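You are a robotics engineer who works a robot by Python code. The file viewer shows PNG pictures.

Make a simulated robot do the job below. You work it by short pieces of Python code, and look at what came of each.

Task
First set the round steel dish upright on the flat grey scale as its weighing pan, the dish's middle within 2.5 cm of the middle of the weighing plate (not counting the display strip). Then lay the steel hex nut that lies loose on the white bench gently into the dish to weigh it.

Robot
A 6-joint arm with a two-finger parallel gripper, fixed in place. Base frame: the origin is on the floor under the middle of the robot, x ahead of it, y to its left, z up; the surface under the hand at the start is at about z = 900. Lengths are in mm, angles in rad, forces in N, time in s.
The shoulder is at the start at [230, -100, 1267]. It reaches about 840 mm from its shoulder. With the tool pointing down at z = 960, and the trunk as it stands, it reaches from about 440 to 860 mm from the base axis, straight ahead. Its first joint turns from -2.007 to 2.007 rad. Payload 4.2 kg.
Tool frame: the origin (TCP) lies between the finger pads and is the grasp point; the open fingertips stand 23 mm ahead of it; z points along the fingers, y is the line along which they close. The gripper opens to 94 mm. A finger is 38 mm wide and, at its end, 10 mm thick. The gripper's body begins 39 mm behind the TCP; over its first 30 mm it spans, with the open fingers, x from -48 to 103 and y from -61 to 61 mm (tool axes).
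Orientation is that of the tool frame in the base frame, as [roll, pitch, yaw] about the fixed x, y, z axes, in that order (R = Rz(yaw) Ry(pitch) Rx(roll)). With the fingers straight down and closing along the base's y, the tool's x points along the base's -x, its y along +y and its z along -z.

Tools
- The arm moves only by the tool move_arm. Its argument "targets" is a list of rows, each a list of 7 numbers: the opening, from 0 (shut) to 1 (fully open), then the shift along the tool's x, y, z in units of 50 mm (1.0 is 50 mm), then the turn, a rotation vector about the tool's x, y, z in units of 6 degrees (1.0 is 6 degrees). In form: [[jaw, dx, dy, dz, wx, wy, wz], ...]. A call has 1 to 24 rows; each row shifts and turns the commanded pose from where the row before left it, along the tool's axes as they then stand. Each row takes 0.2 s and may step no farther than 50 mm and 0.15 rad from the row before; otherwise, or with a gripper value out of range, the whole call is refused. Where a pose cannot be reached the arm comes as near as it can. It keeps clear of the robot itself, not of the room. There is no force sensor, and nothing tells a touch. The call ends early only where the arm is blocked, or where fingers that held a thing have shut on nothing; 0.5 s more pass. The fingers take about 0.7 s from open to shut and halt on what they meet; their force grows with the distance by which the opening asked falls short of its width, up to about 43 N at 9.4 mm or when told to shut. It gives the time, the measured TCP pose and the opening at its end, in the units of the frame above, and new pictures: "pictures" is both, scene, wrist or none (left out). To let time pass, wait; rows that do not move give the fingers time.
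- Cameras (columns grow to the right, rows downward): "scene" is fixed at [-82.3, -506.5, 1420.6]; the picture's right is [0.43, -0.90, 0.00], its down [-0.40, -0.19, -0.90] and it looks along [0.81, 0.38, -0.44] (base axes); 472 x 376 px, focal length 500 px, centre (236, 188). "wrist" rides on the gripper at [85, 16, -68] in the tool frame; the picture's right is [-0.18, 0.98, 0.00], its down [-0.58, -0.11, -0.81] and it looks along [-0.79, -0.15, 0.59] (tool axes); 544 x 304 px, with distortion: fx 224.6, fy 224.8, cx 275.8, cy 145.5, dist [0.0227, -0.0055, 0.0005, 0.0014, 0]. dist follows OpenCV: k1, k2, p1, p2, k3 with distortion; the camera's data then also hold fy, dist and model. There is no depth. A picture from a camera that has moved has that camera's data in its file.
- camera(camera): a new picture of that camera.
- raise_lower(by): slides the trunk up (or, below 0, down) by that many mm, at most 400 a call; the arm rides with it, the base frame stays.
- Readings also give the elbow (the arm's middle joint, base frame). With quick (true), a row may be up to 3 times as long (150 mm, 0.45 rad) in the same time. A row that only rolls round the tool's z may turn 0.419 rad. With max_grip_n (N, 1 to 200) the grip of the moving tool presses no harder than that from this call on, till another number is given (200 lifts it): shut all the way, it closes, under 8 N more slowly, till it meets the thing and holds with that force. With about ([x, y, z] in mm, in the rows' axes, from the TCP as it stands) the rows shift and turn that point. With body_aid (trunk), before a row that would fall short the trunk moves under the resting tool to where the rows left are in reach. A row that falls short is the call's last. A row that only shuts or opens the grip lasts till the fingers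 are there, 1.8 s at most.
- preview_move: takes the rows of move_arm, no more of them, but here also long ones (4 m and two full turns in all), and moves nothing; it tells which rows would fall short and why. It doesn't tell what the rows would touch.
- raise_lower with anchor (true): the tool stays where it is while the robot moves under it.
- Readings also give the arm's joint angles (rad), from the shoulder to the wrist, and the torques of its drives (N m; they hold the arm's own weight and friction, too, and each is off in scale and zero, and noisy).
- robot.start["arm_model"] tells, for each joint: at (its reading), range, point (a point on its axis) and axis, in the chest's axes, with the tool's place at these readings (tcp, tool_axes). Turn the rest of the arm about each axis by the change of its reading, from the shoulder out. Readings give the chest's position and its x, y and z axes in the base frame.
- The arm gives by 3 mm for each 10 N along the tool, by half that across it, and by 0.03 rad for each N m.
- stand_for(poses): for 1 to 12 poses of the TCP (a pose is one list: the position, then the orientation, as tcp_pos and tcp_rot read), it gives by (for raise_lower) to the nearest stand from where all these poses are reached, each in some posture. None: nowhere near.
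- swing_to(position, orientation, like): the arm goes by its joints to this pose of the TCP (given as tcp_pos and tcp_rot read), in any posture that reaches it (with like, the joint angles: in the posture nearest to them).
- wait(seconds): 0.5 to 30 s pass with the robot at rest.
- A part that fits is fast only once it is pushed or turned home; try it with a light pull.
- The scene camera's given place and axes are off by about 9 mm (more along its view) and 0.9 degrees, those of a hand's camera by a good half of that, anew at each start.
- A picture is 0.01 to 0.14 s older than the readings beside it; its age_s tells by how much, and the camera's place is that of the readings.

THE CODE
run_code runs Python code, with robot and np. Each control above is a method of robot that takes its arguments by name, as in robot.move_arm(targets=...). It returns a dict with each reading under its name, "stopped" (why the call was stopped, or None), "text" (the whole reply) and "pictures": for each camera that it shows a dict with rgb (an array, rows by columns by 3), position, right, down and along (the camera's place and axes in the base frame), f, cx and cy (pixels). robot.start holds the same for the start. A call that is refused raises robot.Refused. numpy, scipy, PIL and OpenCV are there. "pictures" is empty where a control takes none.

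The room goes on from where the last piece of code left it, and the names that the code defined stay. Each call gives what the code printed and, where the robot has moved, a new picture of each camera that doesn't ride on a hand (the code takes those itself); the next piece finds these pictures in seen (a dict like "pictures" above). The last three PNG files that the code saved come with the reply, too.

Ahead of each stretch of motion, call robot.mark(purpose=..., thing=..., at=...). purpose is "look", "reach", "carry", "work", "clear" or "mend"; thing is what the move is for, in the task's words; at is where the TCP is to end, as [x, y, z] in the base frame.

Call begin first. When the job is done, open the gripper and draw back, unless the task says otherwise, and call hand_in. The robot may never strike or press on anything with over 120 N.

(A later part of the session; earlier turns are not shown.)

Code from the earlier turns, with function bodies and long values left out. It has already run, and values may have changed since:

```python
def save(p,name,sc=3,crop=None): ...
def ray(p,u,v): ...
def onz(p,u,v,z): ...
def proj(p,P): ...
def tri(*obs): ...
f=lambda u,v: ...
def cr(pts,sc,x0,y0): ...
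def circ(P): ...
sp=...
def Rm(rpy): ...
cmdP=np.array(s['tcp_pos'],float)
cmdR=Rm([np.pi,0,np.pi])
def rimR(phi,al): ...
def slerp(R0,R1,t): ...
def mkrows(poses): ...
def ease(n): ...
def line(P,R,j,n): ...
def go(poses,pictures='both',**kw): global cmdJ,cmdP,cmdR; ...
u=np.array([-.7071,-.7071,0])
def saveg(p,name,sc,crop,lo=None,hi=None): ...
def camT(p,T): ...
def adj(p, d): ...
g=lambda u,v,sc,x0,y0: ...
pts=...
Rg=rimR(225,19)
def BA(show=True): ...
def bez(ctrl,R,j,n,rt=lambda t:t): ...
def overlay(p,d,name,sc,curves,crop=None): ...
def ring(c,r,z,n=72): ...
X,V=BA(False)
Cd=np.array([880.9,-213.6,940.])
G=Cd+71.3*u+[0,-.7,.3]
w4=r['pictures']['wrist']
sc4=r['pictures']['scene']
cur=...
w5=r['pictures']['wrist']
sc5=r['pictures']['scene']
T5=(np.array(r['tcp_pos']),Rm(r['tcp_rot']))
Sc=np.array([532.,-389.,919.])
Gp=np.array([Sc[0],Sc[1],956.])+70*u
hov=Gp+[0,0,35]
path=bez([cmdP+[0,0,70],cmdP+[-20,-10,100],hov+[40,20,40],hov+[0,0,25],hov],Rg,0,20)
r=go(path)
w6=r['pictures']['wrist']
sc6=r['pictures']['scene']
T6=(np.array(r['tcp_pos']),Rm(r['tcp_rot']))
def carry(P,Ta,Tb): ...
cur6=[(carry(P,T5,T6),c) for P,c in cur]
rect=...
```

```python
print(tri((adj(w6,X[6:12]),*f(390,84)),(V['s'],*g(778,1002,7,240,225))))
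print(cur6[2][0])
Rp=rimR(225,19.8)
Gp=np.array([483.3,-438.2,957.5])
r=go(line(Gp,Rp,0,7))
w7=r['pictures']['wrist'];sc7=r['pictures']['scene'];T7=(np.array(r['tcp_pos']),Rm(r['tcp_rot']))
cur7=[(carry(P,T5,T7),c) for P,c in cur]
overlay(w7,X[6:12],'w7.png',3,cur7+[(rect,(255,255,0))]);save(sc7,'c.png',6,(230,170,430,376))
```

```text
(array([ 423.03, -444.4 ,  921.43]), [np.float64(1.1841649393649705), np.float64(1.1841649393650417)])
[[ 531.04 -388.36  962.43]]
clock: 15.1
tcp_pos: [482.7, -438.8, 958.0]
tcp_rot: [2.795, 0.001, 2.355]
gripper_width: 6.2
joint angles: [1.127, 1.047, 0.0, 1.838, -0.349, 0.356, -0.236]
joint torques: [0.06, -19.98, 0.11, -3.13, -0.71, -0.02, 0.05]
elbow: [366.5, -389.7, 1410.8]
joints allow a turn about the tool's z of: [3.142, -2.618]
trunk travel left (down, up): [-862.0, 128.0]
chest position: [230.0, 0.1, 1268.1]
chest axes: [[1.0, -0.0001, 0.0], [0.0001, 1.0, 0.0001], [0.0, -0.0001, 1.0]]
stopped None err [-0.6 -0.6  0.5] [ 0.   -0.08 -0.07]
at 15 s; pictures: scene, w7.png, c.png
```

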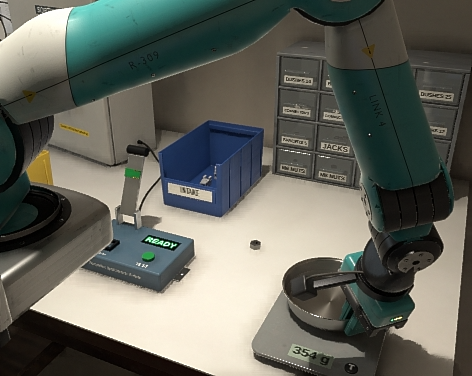

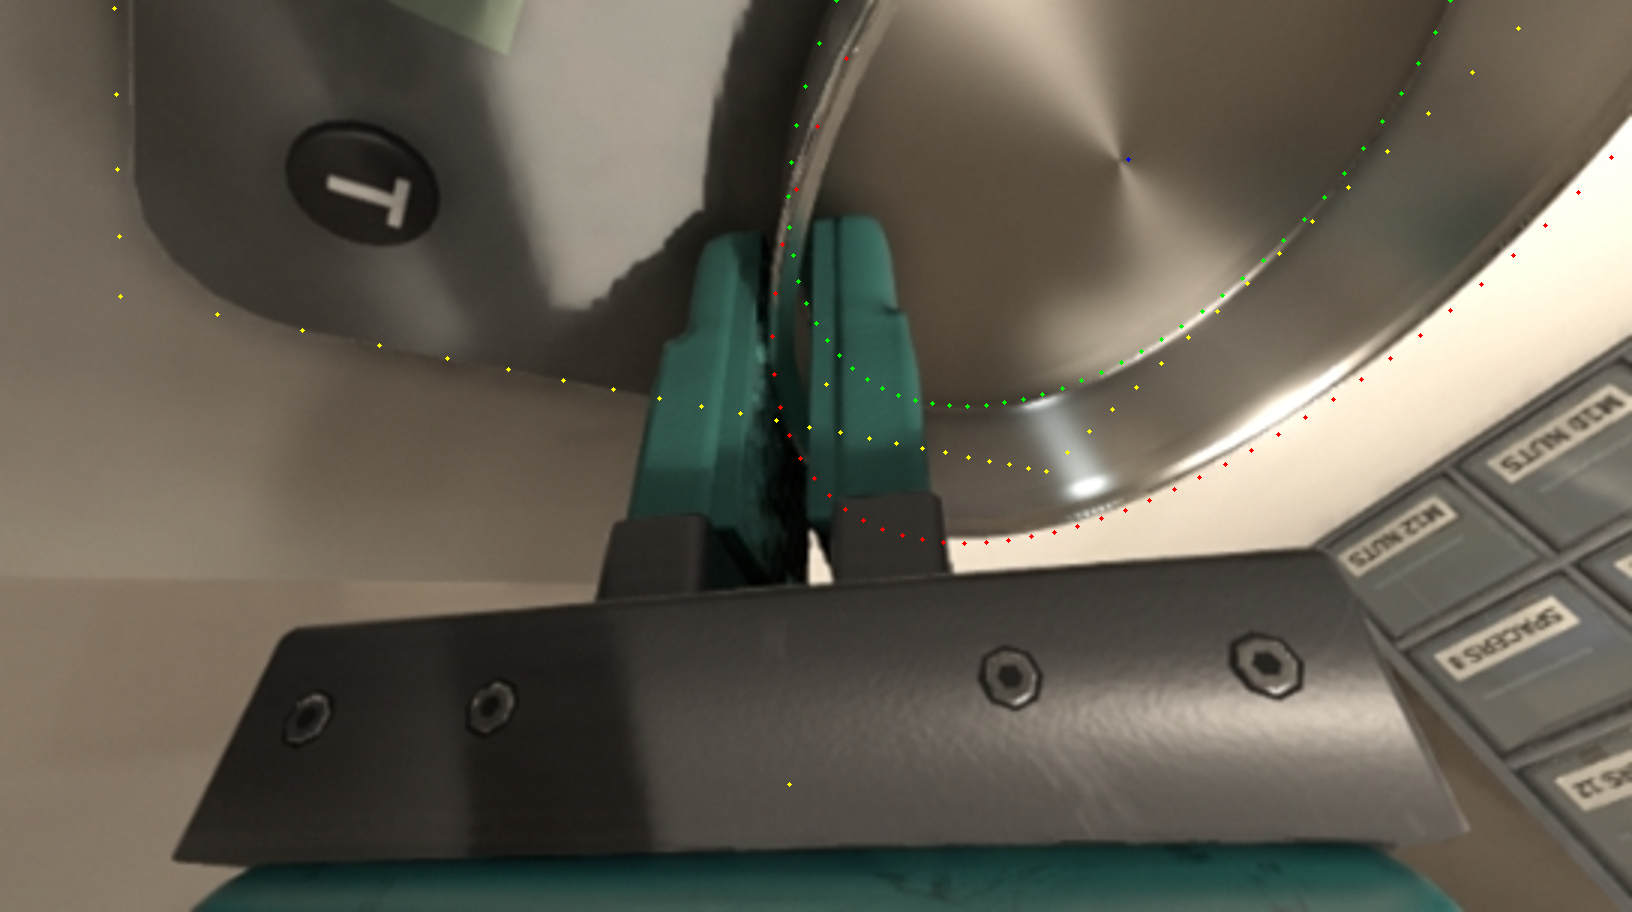

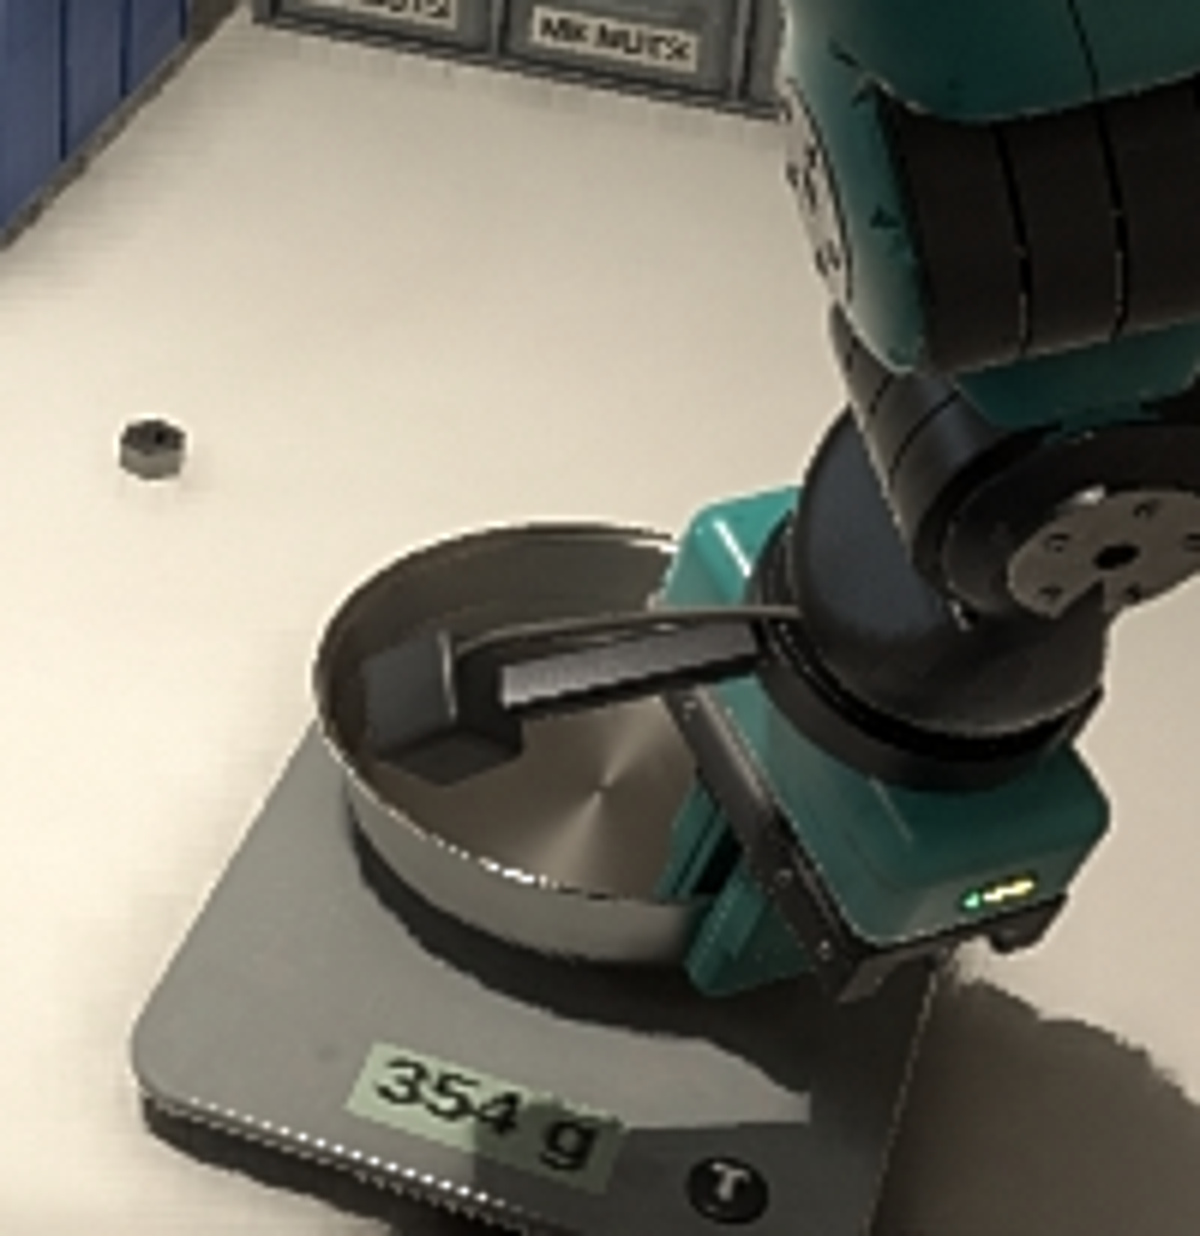

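```python
hole=cr([(428,385),(497,440),(495,520),(415,560),(345,510),(340,430)],20,223,15)
H=np.array([onz(V['w1'],*p,911) for p in hole]);c=H.mean(0);print(c)
d=H-c;print(np.hypot(d[:,0],d[:,1]),np.degrees(np.arctan2(d[:,1],d[:,0])))
for L,z in (([(405,660),(575,580),(240,550)],911),([(425,200),(595,330),(255,275)],901)):
    d=np.array([onz(V['w1'],*p,z) for p in cr(L,20,223,15)])-c;print(np.hypot(d[:,0],d[:,1]),np.degrees(np.arctan2(d[:,1],d[:,0])))
saveg(sc7,'a.png',30,(243,232,268,257))
```

```text
[ 665.72 -207.4   911.  ]
[5.05 4.75 4.89 4.93 4.71 5.02] [ 132.99   74.01   17.49  -45.53 -105.3  -160.54]
[10.94 10.62 11.1 ] [ -46.71   14.3  -107.69]
[10.29 11.29 10.19] [ 131.82   65.57 -166.92]
at 15 s; pictures: a.png
```

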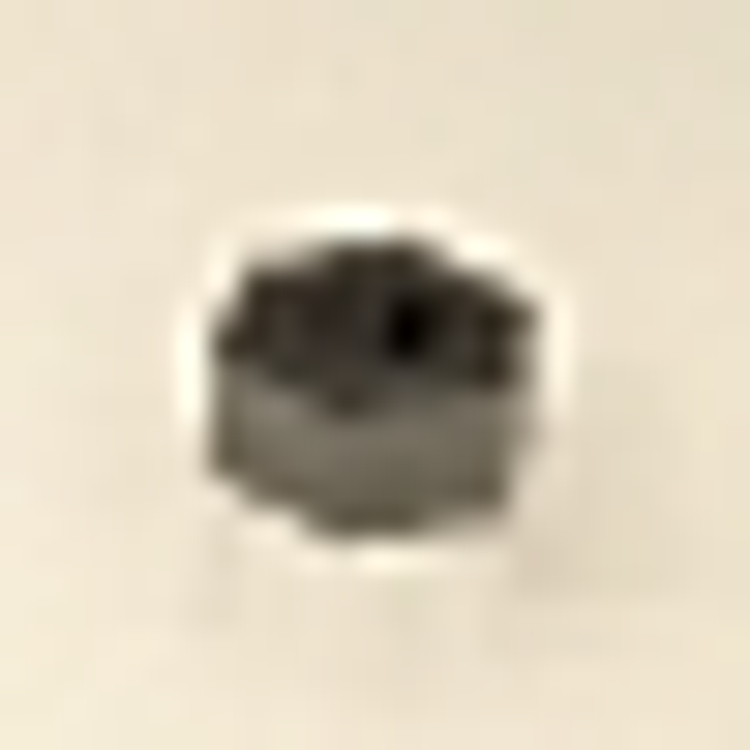

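```python
up=cmdP-Rp[:,2]*50
robot.mark(purpose='clear',thing='round steel dish',at=[float(x) for x in up])
r=go([(cmdP,cmdR,.3)]+[(cmdP-Rp[:,2]*d,cmdR,.3) for d in (6,18,34,50)],pictures='scene')
sc8=r['pictures']['scene'];save(sc8,'b.png',5,(230,170,430,376))
Rn=rimR(224,0);N=np.array([666.,-207.4,926.])
robot.mark(purpose='reach',thing='steel hex nut',at=[float(x) for x in N])
path=bez([cmdP+[0,0,45],N+[-30,-40,130],N+[0,0,85],N+[0,0,40]],Rn,.48,14)
print(np.array([p for p,_,_ in path]))
r=go(path)
w9=r['pictures']['wrist'];sc9=r['pictures']['scene'];T9=(np.array(r['tcp_pos']),Rm(r['tcp_rot']))
def hexa(c,z,a0=14,r=11):
    a=np.radians(a0+60*np.arange(6));return np.c_[c[0]+r*np.cos(a),c[1]+r*np.sin(a),np.full(6,z)]
overlay(w9,X[6:12],'w9.png',3,[(hexa(N,911),(255,0,0)),(hexa(N,901),(0,255,0))]);save(sc9,'c.png',5,(190,130,430,376))
```

```text
clock: 16.8
tcp_pos: [471.9, -452.0, 1002.7]
tcp_rot: [2.791, 0.001, 2.357]
gripper_width: 28.5
joint angles: [1.166, 0.937, 0.0, 1.861, -0.361, 0.452, -0.239]
joint torques: [-0.5, -20.24, -0.03, -3.42, -0.85, 0.18, 0.06]
elbow: [349.6, -378.0, 1447.0]
joints allow a turn about the tool's z of: [3.142, -2.618]
trunk travel left (down, up): [-862.0, 128.0]
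chest position: [230.0, 0.1, 1267.9]
chest axes: [[1.0, 0.0, 0.0], [0.0, 1.0, 0.0001], [0.0, -0.0001, 1.0]]
stopped None err [ 0.58 -1.82 -1.84] [ 0.16 -0.24  0.05]
[[ 472.11 -449.2  1009.53]
 [ 476.68 -443.57 1017.05]
 [ 488.01 -429.6  1025.33]
 [ 507.37 -405.68 1032.56]
 [ 533.69 -373.11 1037.11]
 [ 563.87 -335.67 1037.85]
 [ 593.91 -298.27 1034.3 ]
 [ 620.18 -265.44 1026.7 ]
 [ 640.34 -240.11 1016.  ]
 [ 653.76 -223.12 1003.58]
 [ 661.33 -213.46  991.02]
 [ 664.75 -209.04  979.81]
 [ 665.84 -207.61  971.18]
 [ 666.   -207.4   966.  ]]
clock: 20.1
tcp_pos: [665.8, -207.8, 965.4]
tcp_rot: [3.141, -0.003, 2.34]
gripper_width: 44.4
joint angles: [0.243, 1.007, 0.0, 1.808, -0.002, 0.33, 0.56]
joint torques: [-0.03, -21.73, 0.05, -3.21, -0.14, -0.12, 0.0]
elbow: [537.0, -178.2, 1425.1]
joints allow a turn about the tool's z of: [2.443, -3.491]
trunk travel left (down, up): [-862.0, 128.0]
chest position: [230.1, 0.1, 1268.0]
chest axes: [[1.0, 0.0001, -0.0001], [-0.0001, 1.0, 0.0001], [0.0001, -0.0001, 1.0]]
stopped None err [-0.2 -0.4 -0.6] [0.15 0.1  0.07]
at 20 s; pictures: scene, b.png, w9.png, c.png
```

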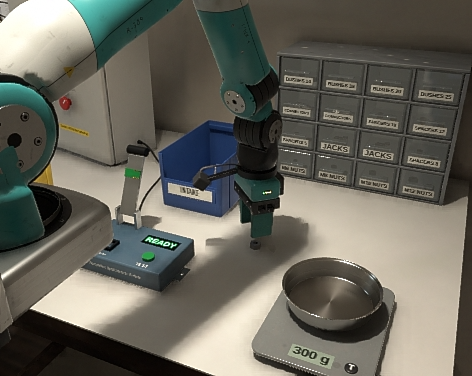

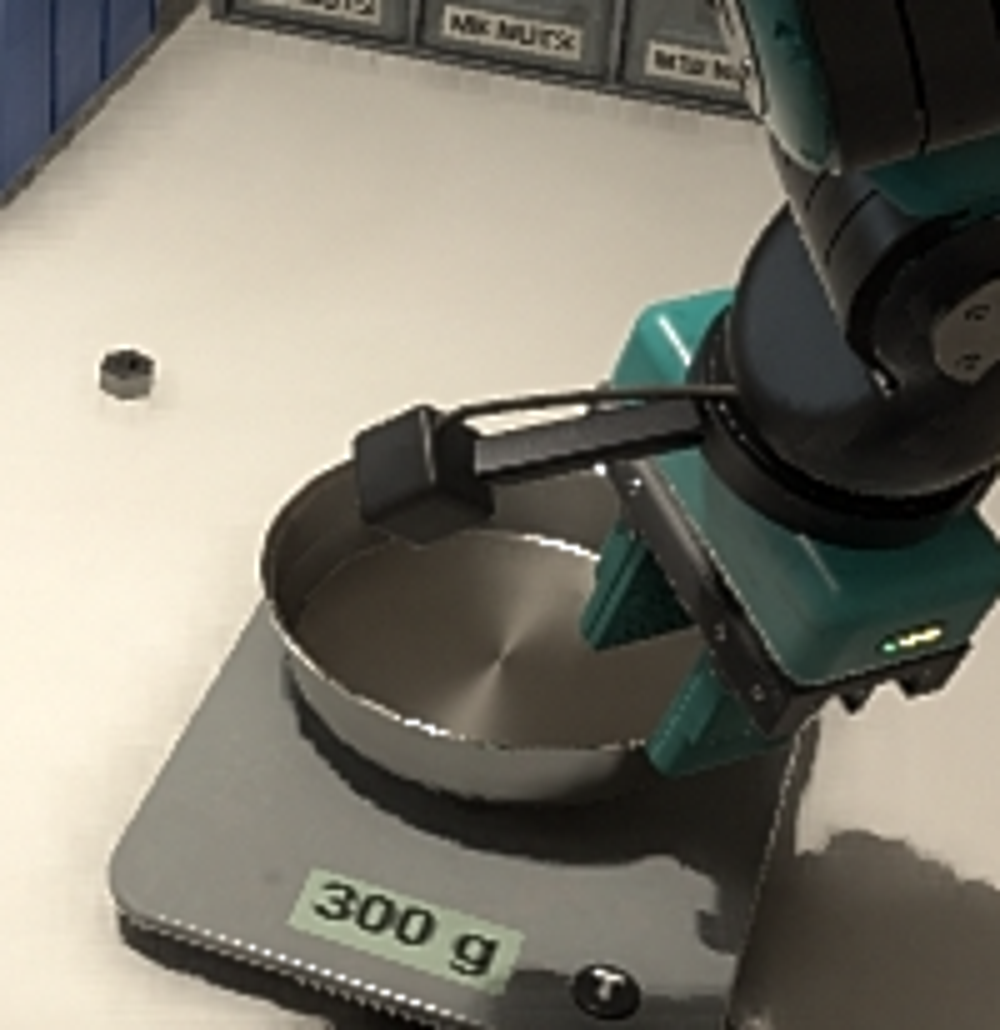

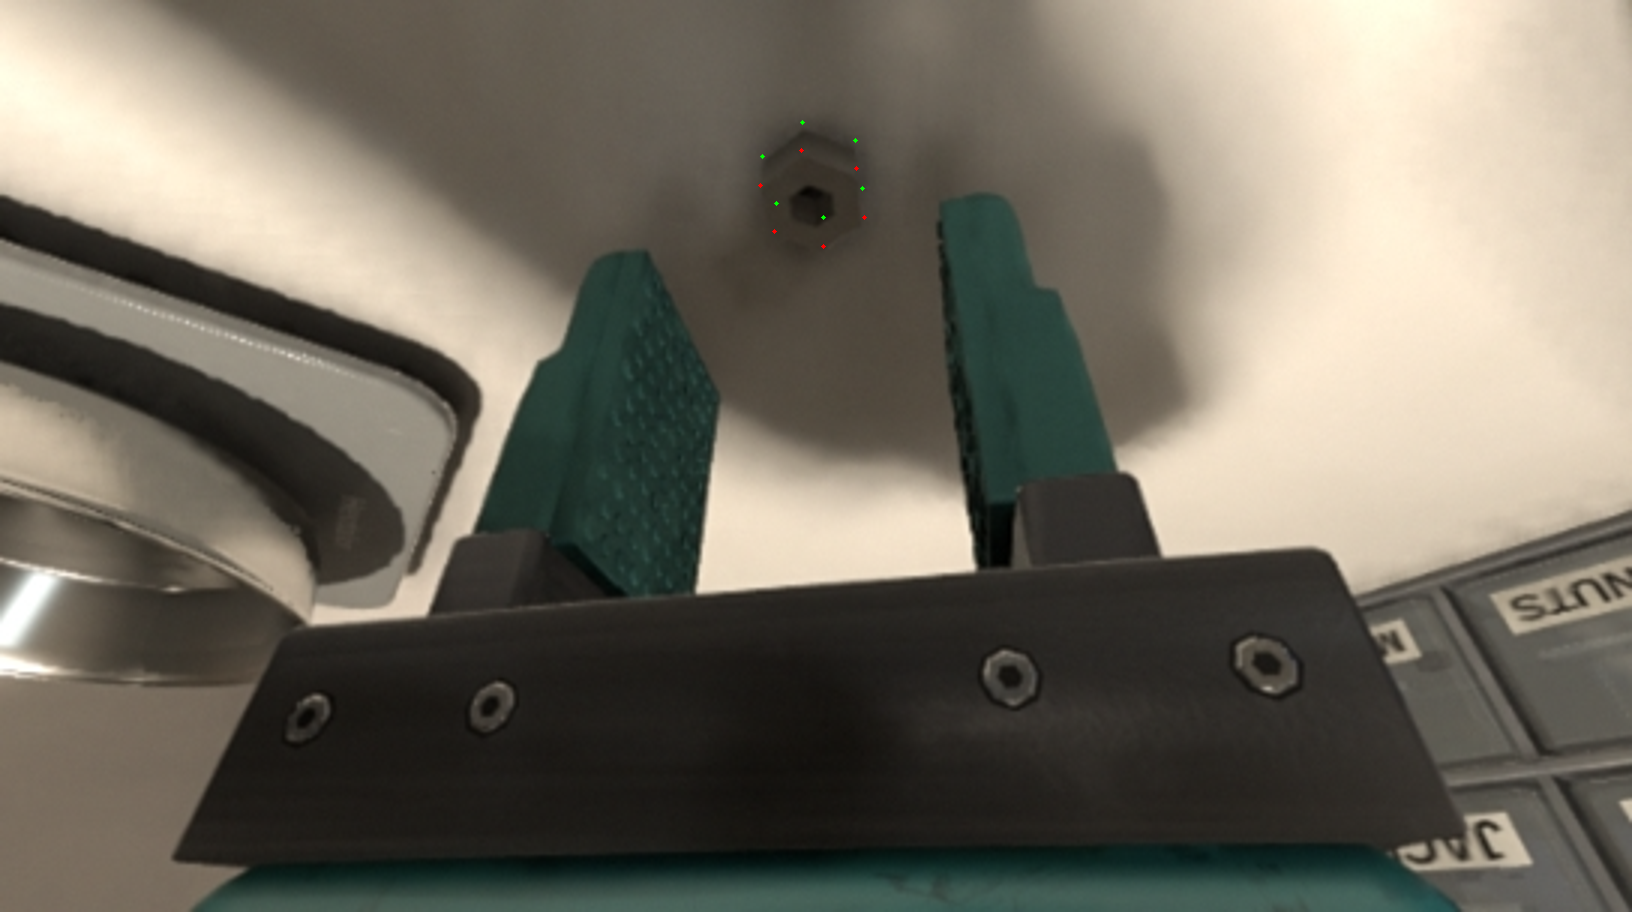

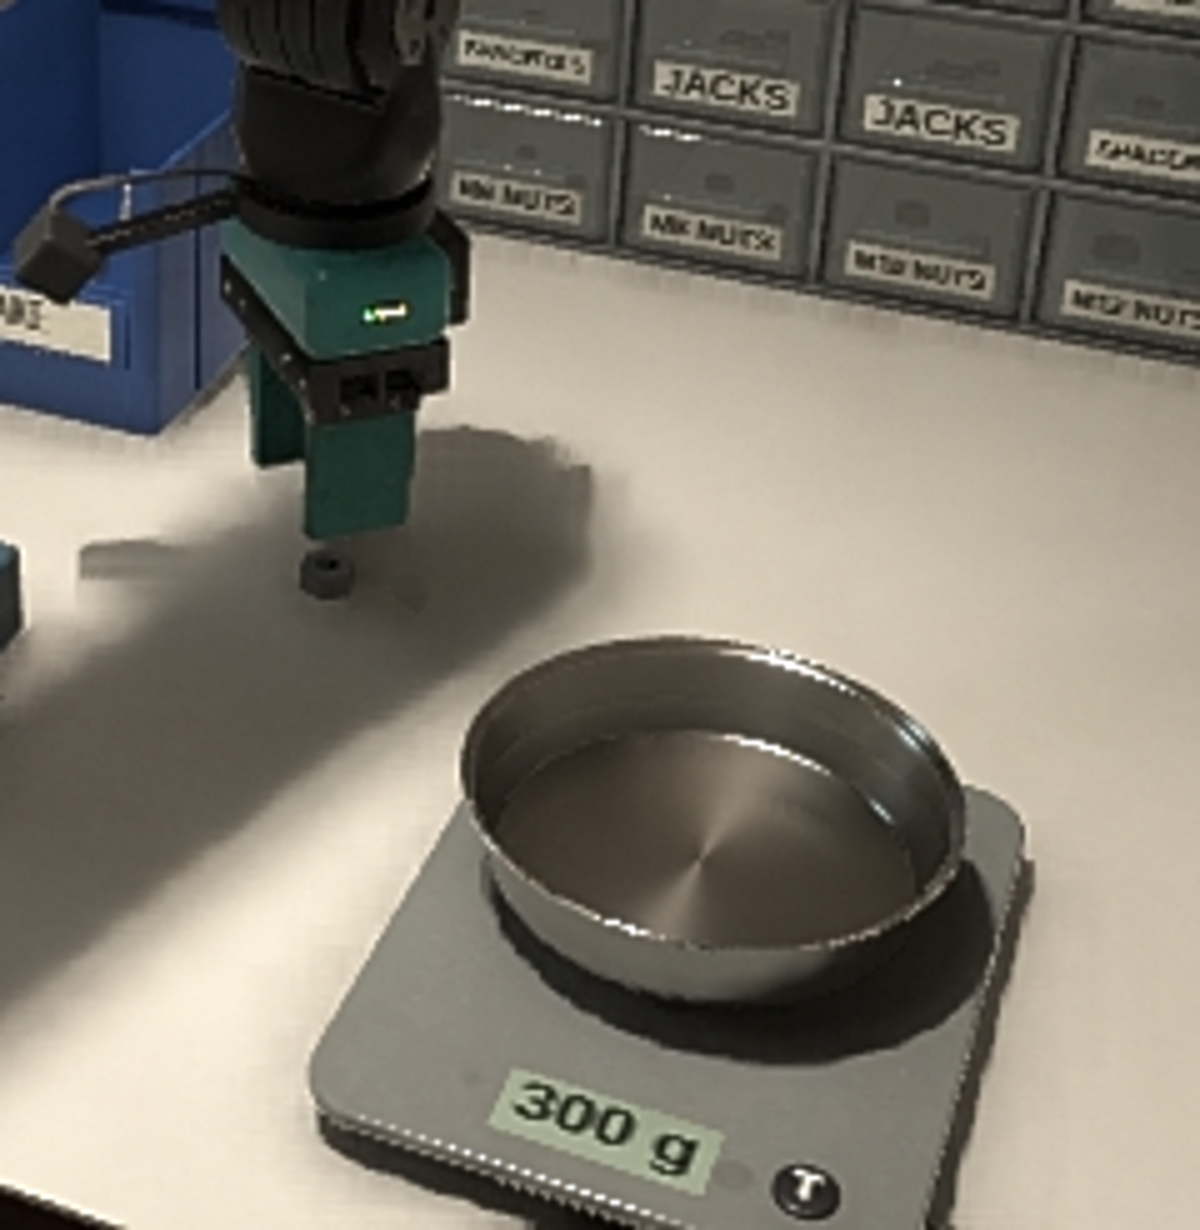

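```python
V9=adj(w9,X[6:12])
n9=f(811,206)
print(tri((V9,*n9),(V['s'],*pts['nut']['s'])),tri((V9,*n9),(V['s'],*pts['nut']['s']),(V['w1'],*pts['nut']['w1']),(V['w0'],*pts['nut']['w0'])))
print('dish centre',[onz(V['s'],*g(702,862,5,190,130),z) for z in (929,931,933)])
saveg(w9,'a.png',16,(243,33,300,93))
```

```text
(array([ 665.84, -208.11,  911.25]), [np.float64(0.24035339655865198), np.float64(0.24035339655872198)]) (array([ 666.47, -207.51,  910.66]), [np.float64(1.0787495831361669), np.float64(0.17711913864290188), np.float64(0.5507684178566932), np.float64(1.44629492896066)])
dish centre [array([ 531.6 , -386.19,  929.  ]), array([ 529.14, -386.67,  931.  ]), array([ 526.68, -387.15,  933.  ])]
at 20 s; pictures: a.png
```

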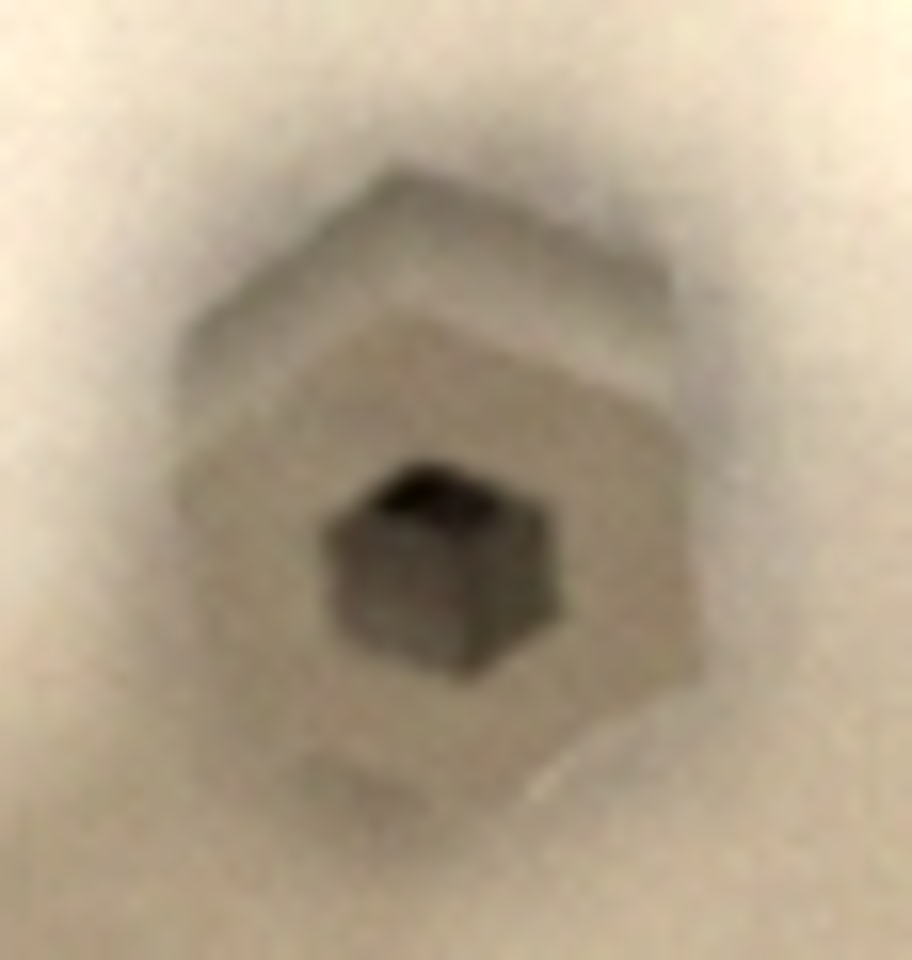

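```python
N=np.array([666.3,-207.8,926.5])
robot.mark(purpose='reach',thing='steel hex nut',at=[float(x) for x in N])
r=go(line(N,Rn,.42,6)+[(N,Rn,0.)],max_grip_n=20)
w10=r['pictures']['wrist'];sc10=r['pictures']['scene'];T10=(np.array(r['tcp_pos']),Rm(r['tcp_rot']))
overlay(w10,X[6:12],'w10.png',3,[(hexa(N,911),(255,0,0)),(hexa(N,901),(0,255,0))]);save(sc10,'c.png',5,(190,130,430,376))
```

```text
clock: 23.1
tcp_pos: [666.7, -207.7, 924.7]
tcp_rot: [3.139, -0.002, 2.34]
gripper_width: 20.8
joint angles: [0.243, 1.108, 0.0, 1.754, -0.002, 0.281, 0.559]
joint torques: [0.09, -21.38, 0.01, -3.18, -0.1, 0.04, 0.02]
elbow: [548.8, -180.8, 1389.4]
joints allow a turn about the tool's z of: [2.443, -3.491]
trunk travel left (down, up): [-862.0, 128.0]
chest position: [230.1, 0.1, 1268.0]
chest axes: [[1.0, 0.0, 0.0], [0.0, 1.0, 0.0001], [0.0, -0.0001, 1.0]]
stopped None err [ 0.4  0.1 -1.8] [ 0.19 -0.03  0.07]
at 23 s; pictures: scene, w10.png, c.png
```

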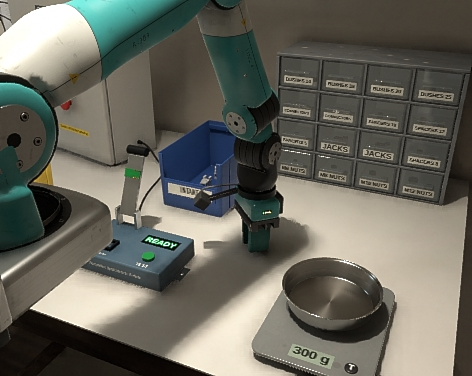

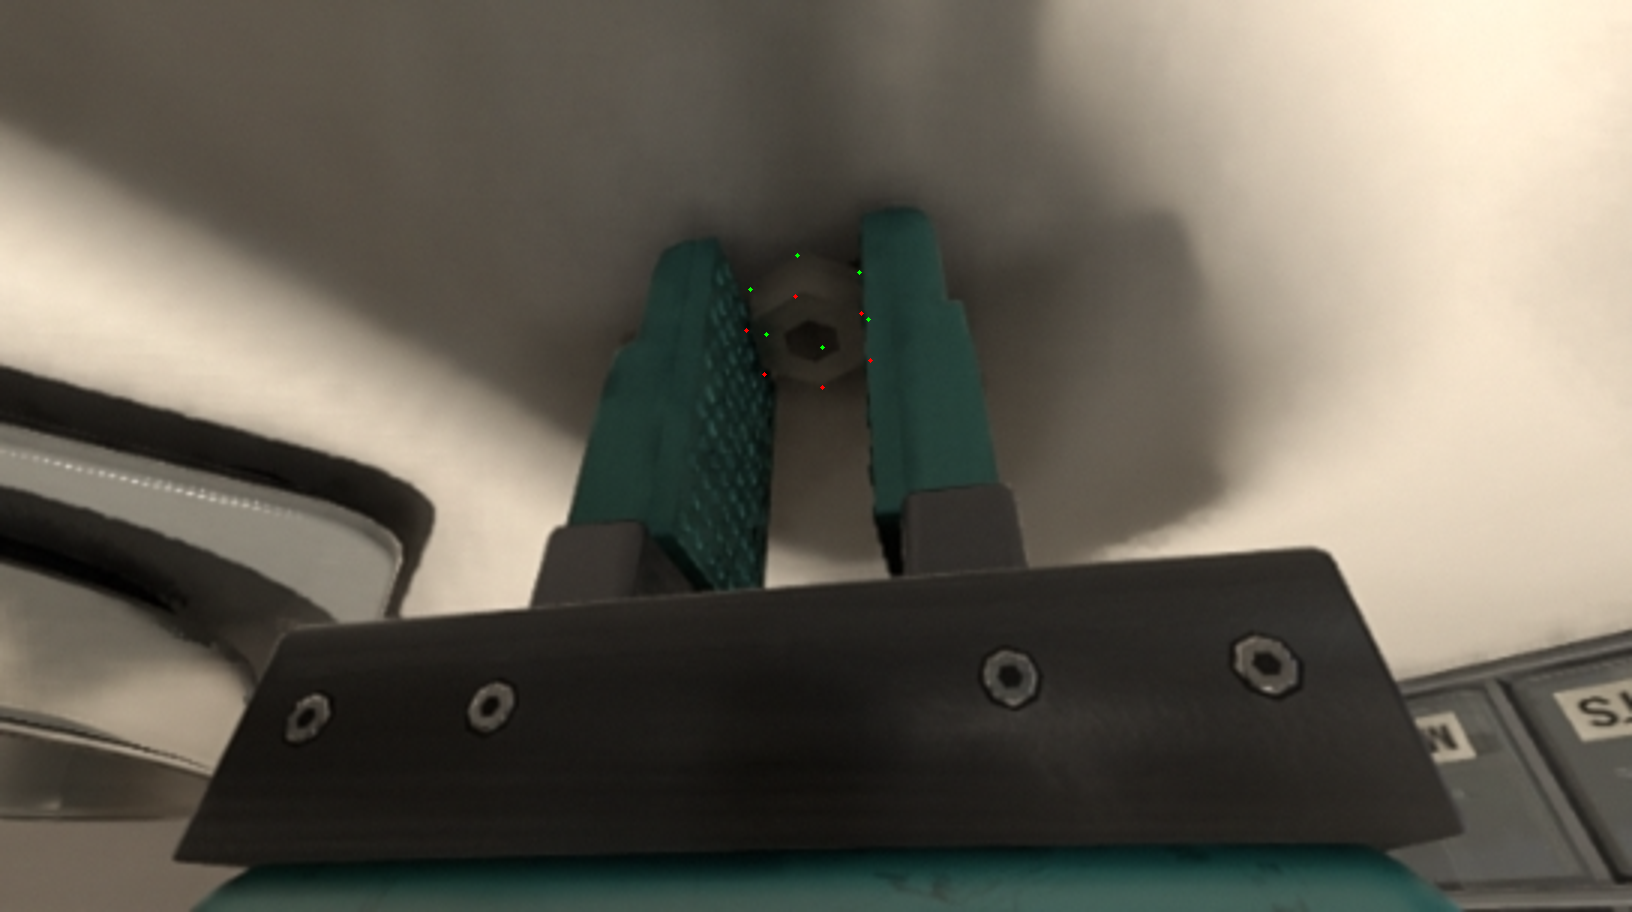

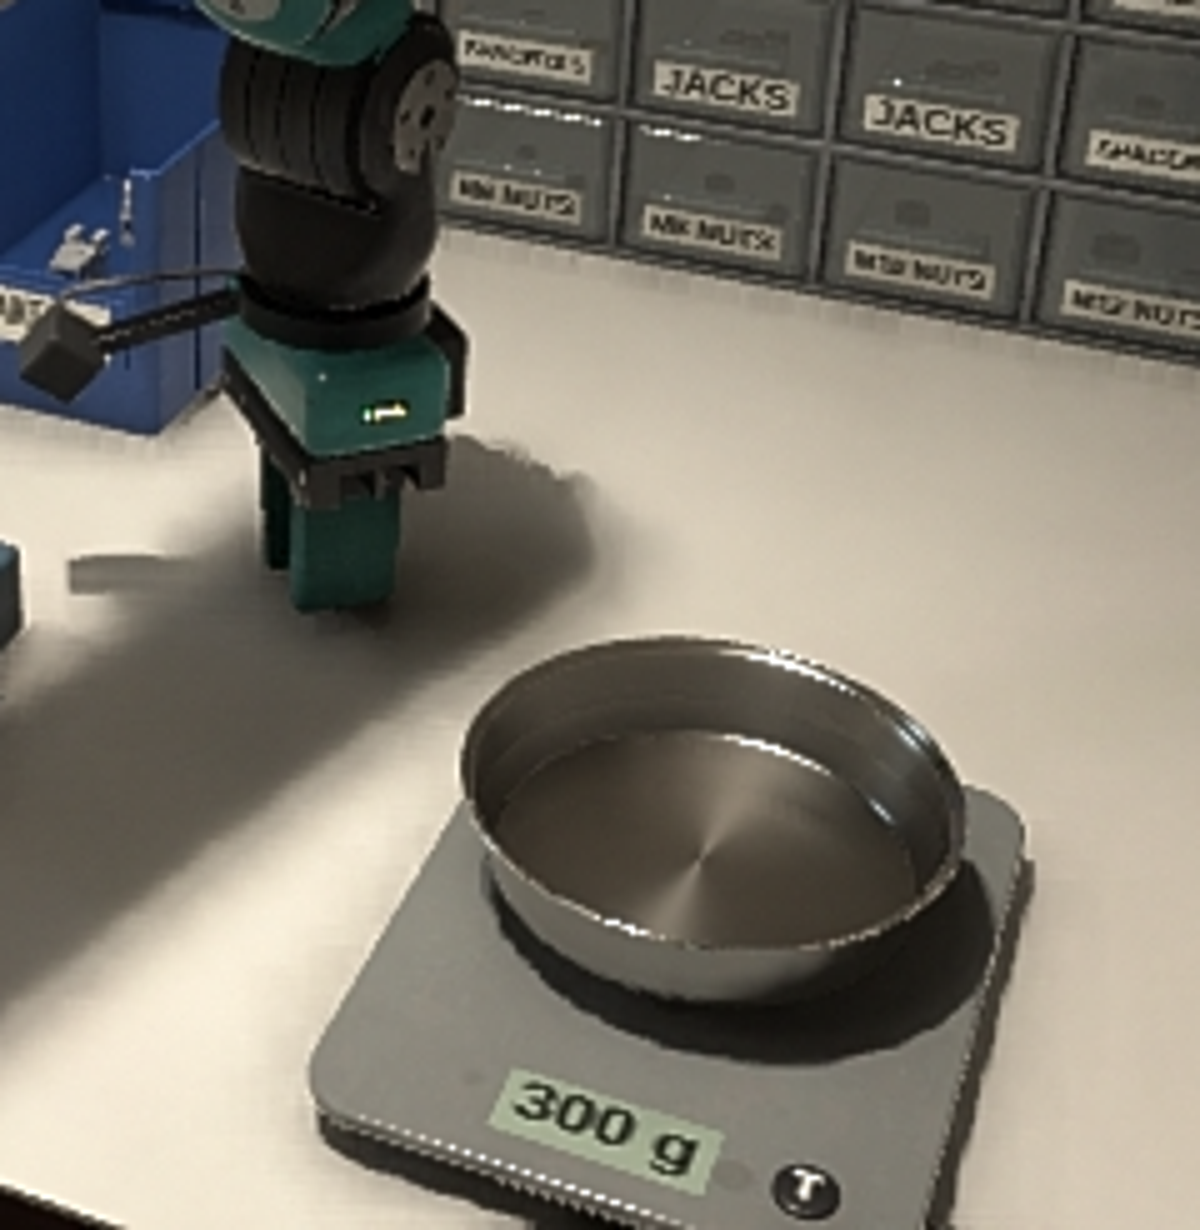

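```python
D=np.array([531.,-387.5,955.5])
robot.mark(purpose='carry',thing='steel hex nut',at=[float(x) for x in D])
path=bez([cmdP+[0,0,80],cmdP+[-10,-13,130],D+[10,13,100],D+[0,0,60],D+[0,0,15]],Rn,0,17)
print(np.array([[*p,np.hypot(*(p-D)[:2])] for p,_,_ in path]))
r=go(path)
w11=r['pictures']['wrist'];sc11=r['pictures']['scene'];T11=(np.array(r['tcp_pos']),Rm(r['tcp_rot']))
cur=[(ring(D,X[20],961),(255,0,0)),(ring(D,X[22],929.5),(0,255,0)),(np.array([D[0],D[1],931]),(0,0,255))]
overlay(w11,X[6:12],'w11.png',3,cur);save(sc11,'c.png',5,(190,130,430,376))
```

```text
[[ 666.24 -207.88  935.22  224.84]
 [ 665.79 -208.47  948.69  224.1 ]
 [ 664.23 -210.53  965.28  221.51]
 [ 660.45 -215.53  983.18  215.25]
 [ 653.3  -225.02 1000.53  203.37]
 [ 642.02 -240.   1015.6   184.61]
 [ 626.68 -260.39 1026.98  159.09]
 [ 608.36 -284.74 1033.72  128.62]
 [ 588.94 -310.56 1035.47   96.32]
 [ 570.62 -334.91 1032.49   65.85]
 [ 555.28 -355.3  1025.53   40.33]
 [ 544.   -370.28 1015.78   21.57]
 [ 536.85 -379.77 1004.61    9.69]
 [ 533.07 -384.77  993.39    3.43]
 [ 531.51 -386.83  983.34    0.84]
 [ 531.06 -387.42  975.46    0.1 ]
 [ 531.   -387.5   970.5     0.  ]]
clock: 26.8
tcp_pos: [530.7, -387.9, 970.4]
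tcp_rot: [3.139, -0.002, 2.34]
gripper_width: 20.8
joint angles: [0.763, 0.956, 0.0, 1.944, -0.002, 0.243, 0.038]
joint torques: [-0.2, -20.69, -0.11, -2.61, -0.07, -0.06, 0.03]
elbow: [455.4, -312.4, 1438.6]
joints allow a turn about the tool's z of: [2.967, -2.967]
trunk travel left (down, up): [-862.0, 128.0]
chest position: [230.1, 0.0, 1267.9]
chest axes: [[1.0, 0.0, -0.0001], [0.0, 1.0, 0.0002], [0.0001, -0.0002, 1.0]]
stopped None err [-0.3 -0.4 -0.1] [ 0.19 -0.03  0.07]
at 27 s; pictures: scene, w11.png, c.png
```

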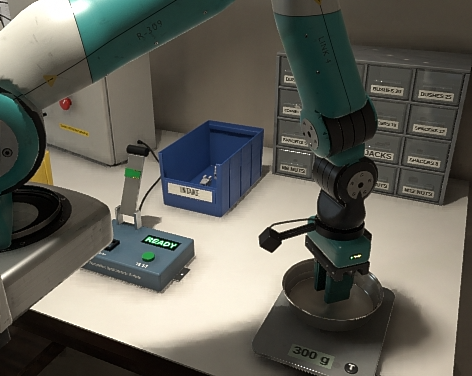

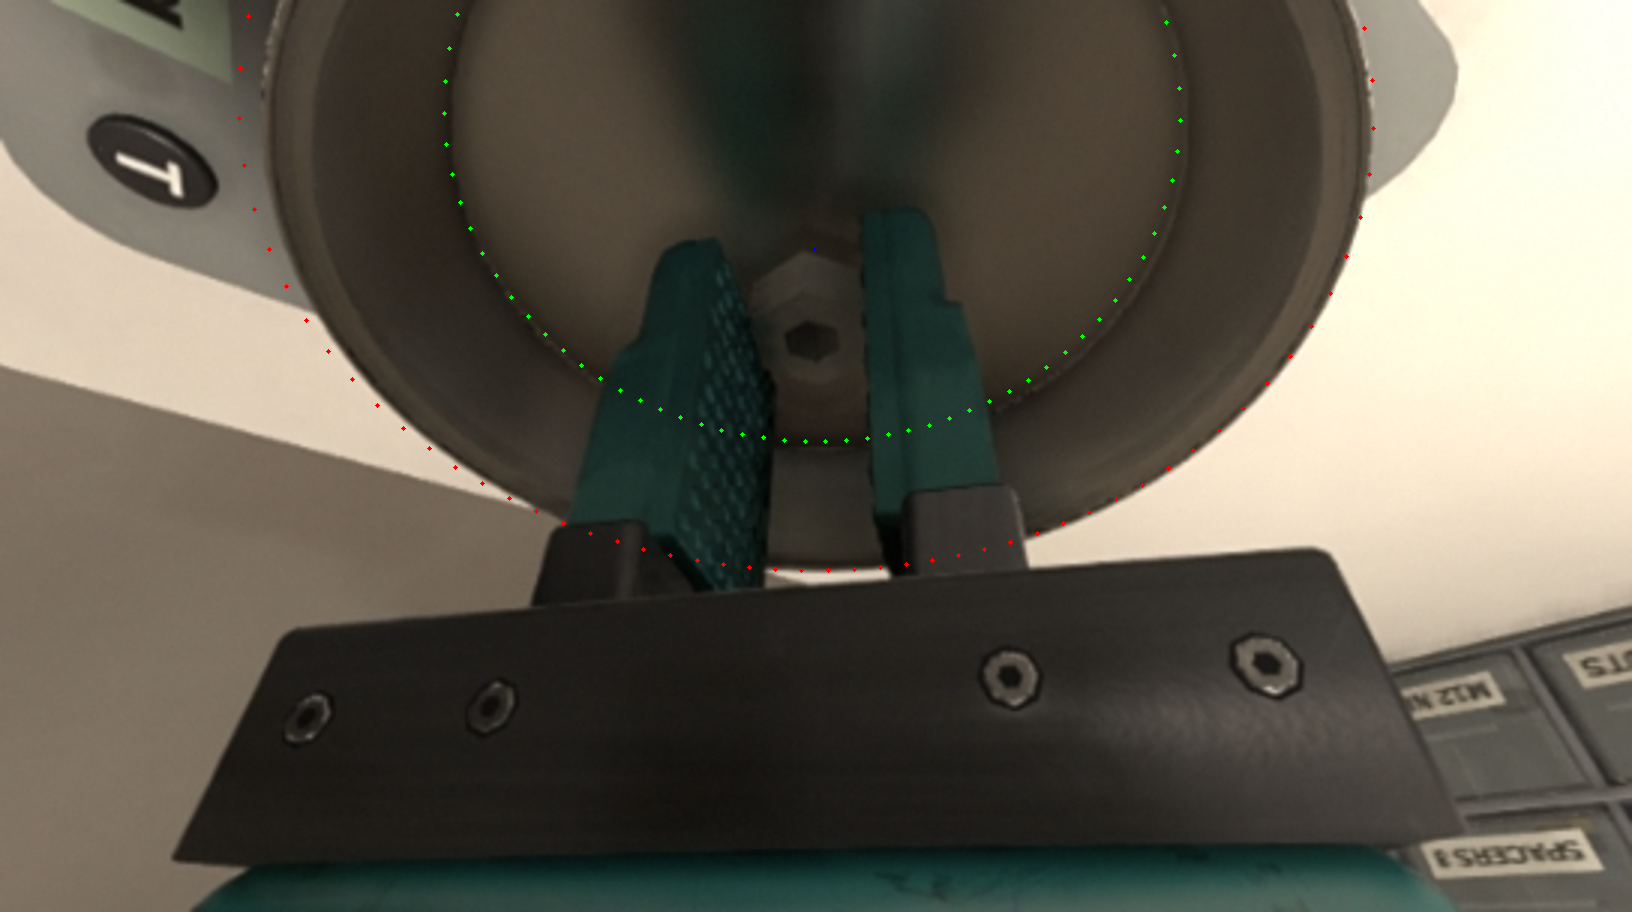

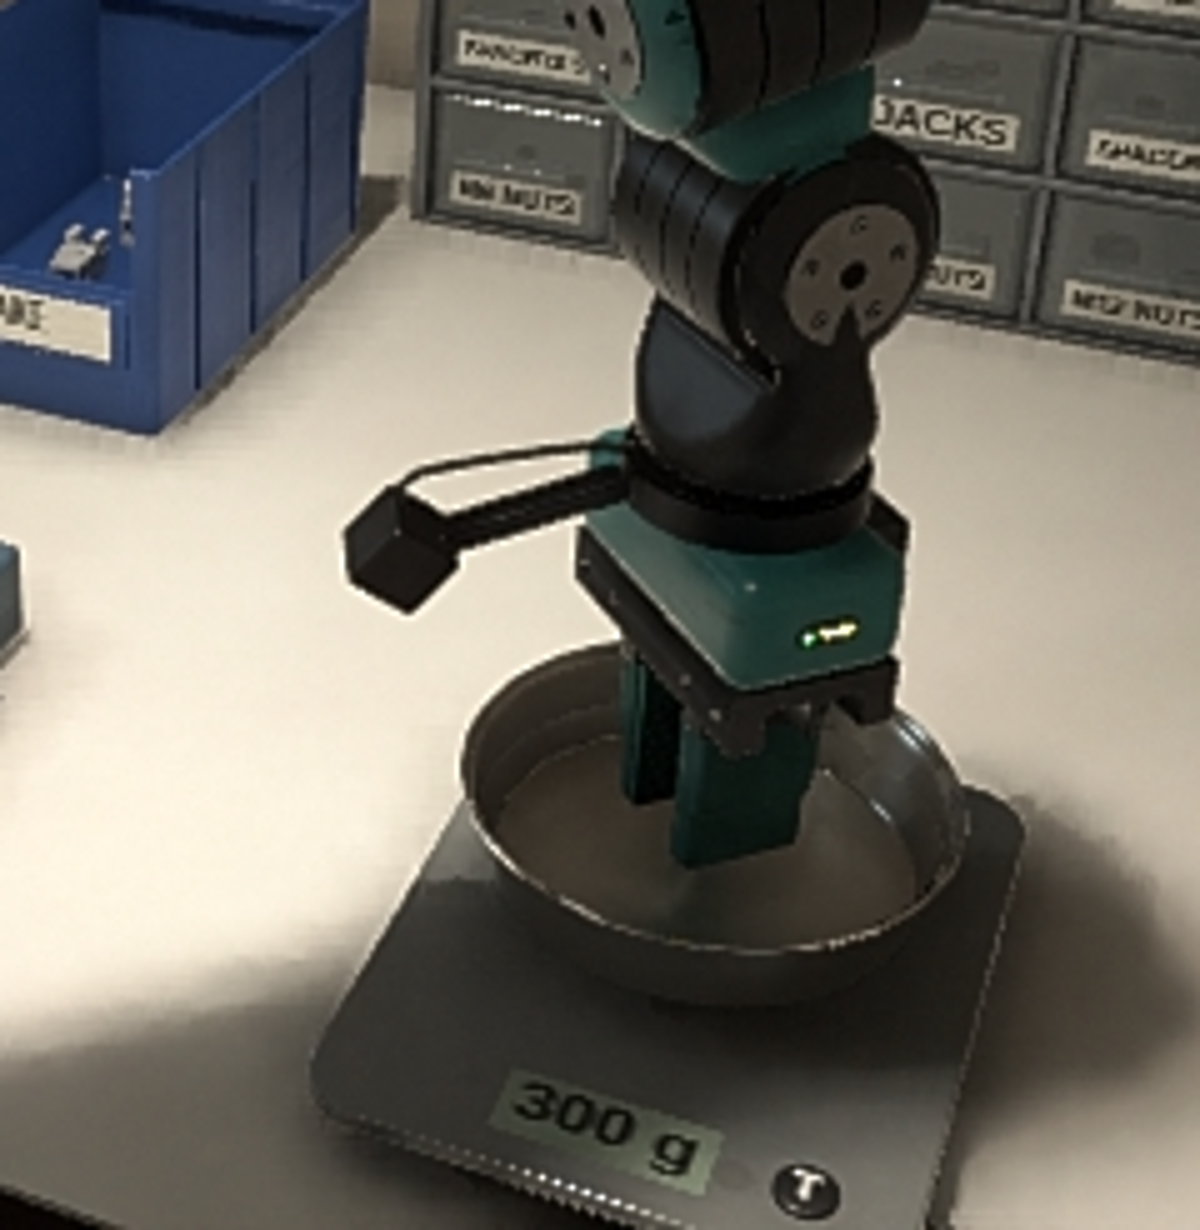

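```python
r=go(line(D,Rn,0,5))
w12=r['pictures']['wrist'];sc12=r['pictures']['scene']
save(w12,'w12.png',2);save(sc12,'c.png',5,(230,190,430,376))
```

```text
clock: 28.1
tcp_pos: [531.0, -388.4, 958.0]
tcp_rot: [3.139, -0.002, 2.34]
gripper_width: 20.8
joint angles: [0.764, 0.991, 0.0, 1.927, -0.002, 0.227, 0.038]
joint torques: [0.12, -16.47, 0.02, -2.67, -0.11, -0.47, 0.0]
elbow: [456.9, -316.8, 1428.3]
joints allow a turn about the tool's z of: [2.967, -2.967]
trunk travel left (down, up): [-862.0, 128.0]
chest position: [229.8, 0.3, 1268.2]
chest axes: [[1.0, 0.0, 0.0002], [0.0, 1.0, -0.0001], [-0.0002, 0.0001, 1.0]]
stopped None err [ 0.  -0.9  2.5] [ 0.19 -0.03  0.07]
at 28 s; pictures: scene, w12.png, c.png
```

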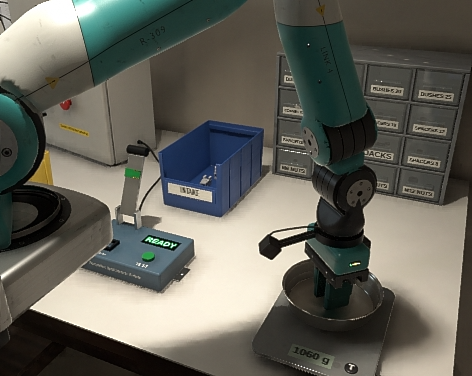

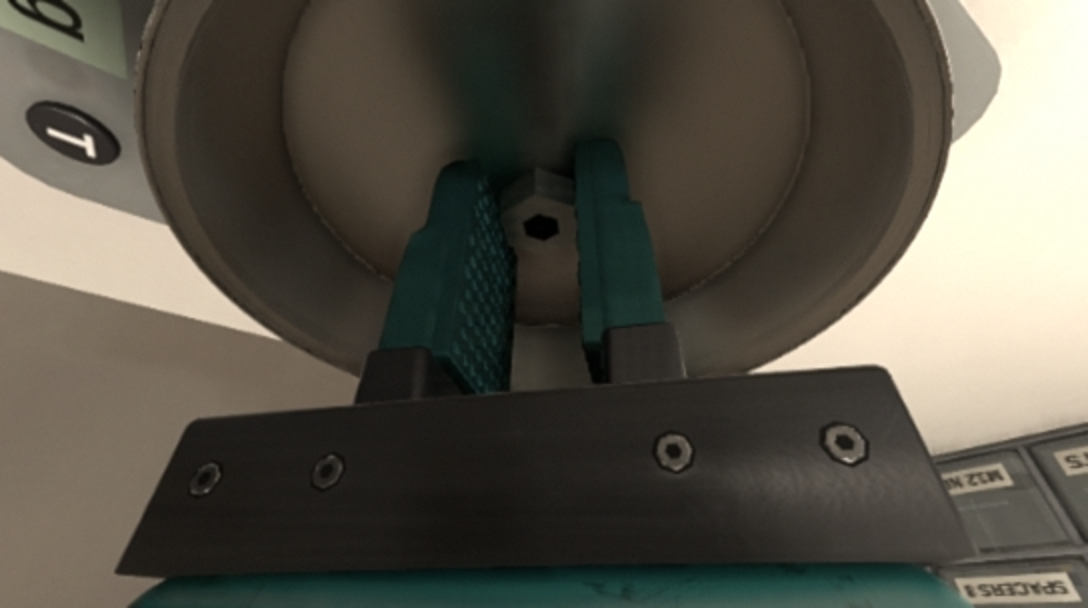

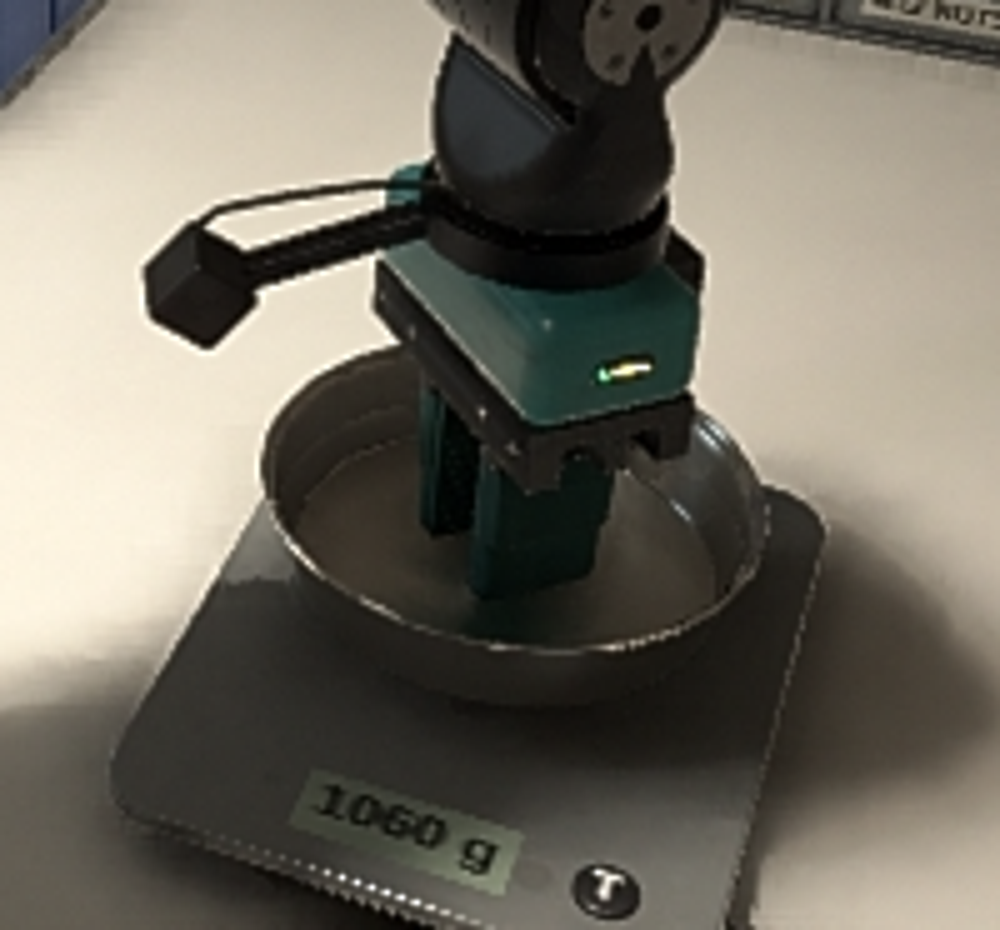

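```python
end=np.array([531.,-360.,1110.])
robot.mark(purpose='clear',thing='steel hex nut',at=[float(x) for x in end])
P0=cmdP+[0,0,2.5]
poses=[(P0,Rn,0.),(P0,Rn,.45)]
for t in ease(8):
    poses.append((P0+np.array([0,(end[1]-P0[1])*t**3,(end[2]-P0[2])*t]),Rn,.45+.55*float(np.clip((t-.3)/.6,0,1))))
r=go(poses)
w13=r['pictures']['wrist'];sc13=r['pictures']['scene']
save(w13,'w13.png',2);save(sc13,'s13.png',3)
overlay(sc13,X[:6],'c.png',7,[(rect,(255,255,0)),(ring([533.5,-389],X[20],961),(255,0,0))],(240,225,410,376))
```

```text
clock: 30.8
tcp_pos: [529.1, -360.7, 1109.1]
tcp_rot: [3.139, 0.002, 2.34]
gripper_width: 93.9
joint angles: [0.716, 0.567, 0.0, 2.086, -0.002, 0.487, 0.086]
joint torques: [-0.82, -17.03, -0.03, -4.57, -0.16, 0.07, 0.08]
elbow: [393.8, -243.8, 1542.0]
joints allow a turn about the tool's z of: [2.793, -2.967]
trunk travel left (down, up): [-862.0, 128.0]
chest position: [230.1, 0.0, 1267.9]
chest axes: [[1.0, 0.0, -0.0001], [0.0, 1.0, 0.0001], [0.0001, -0.0001, 1.0]]
stopped None err [-1.9 -0.7 -0.9] [ 0.02 -0.19  0.07]
at 31 s; pictures: scene, w13.png, s13.png, c.png
```

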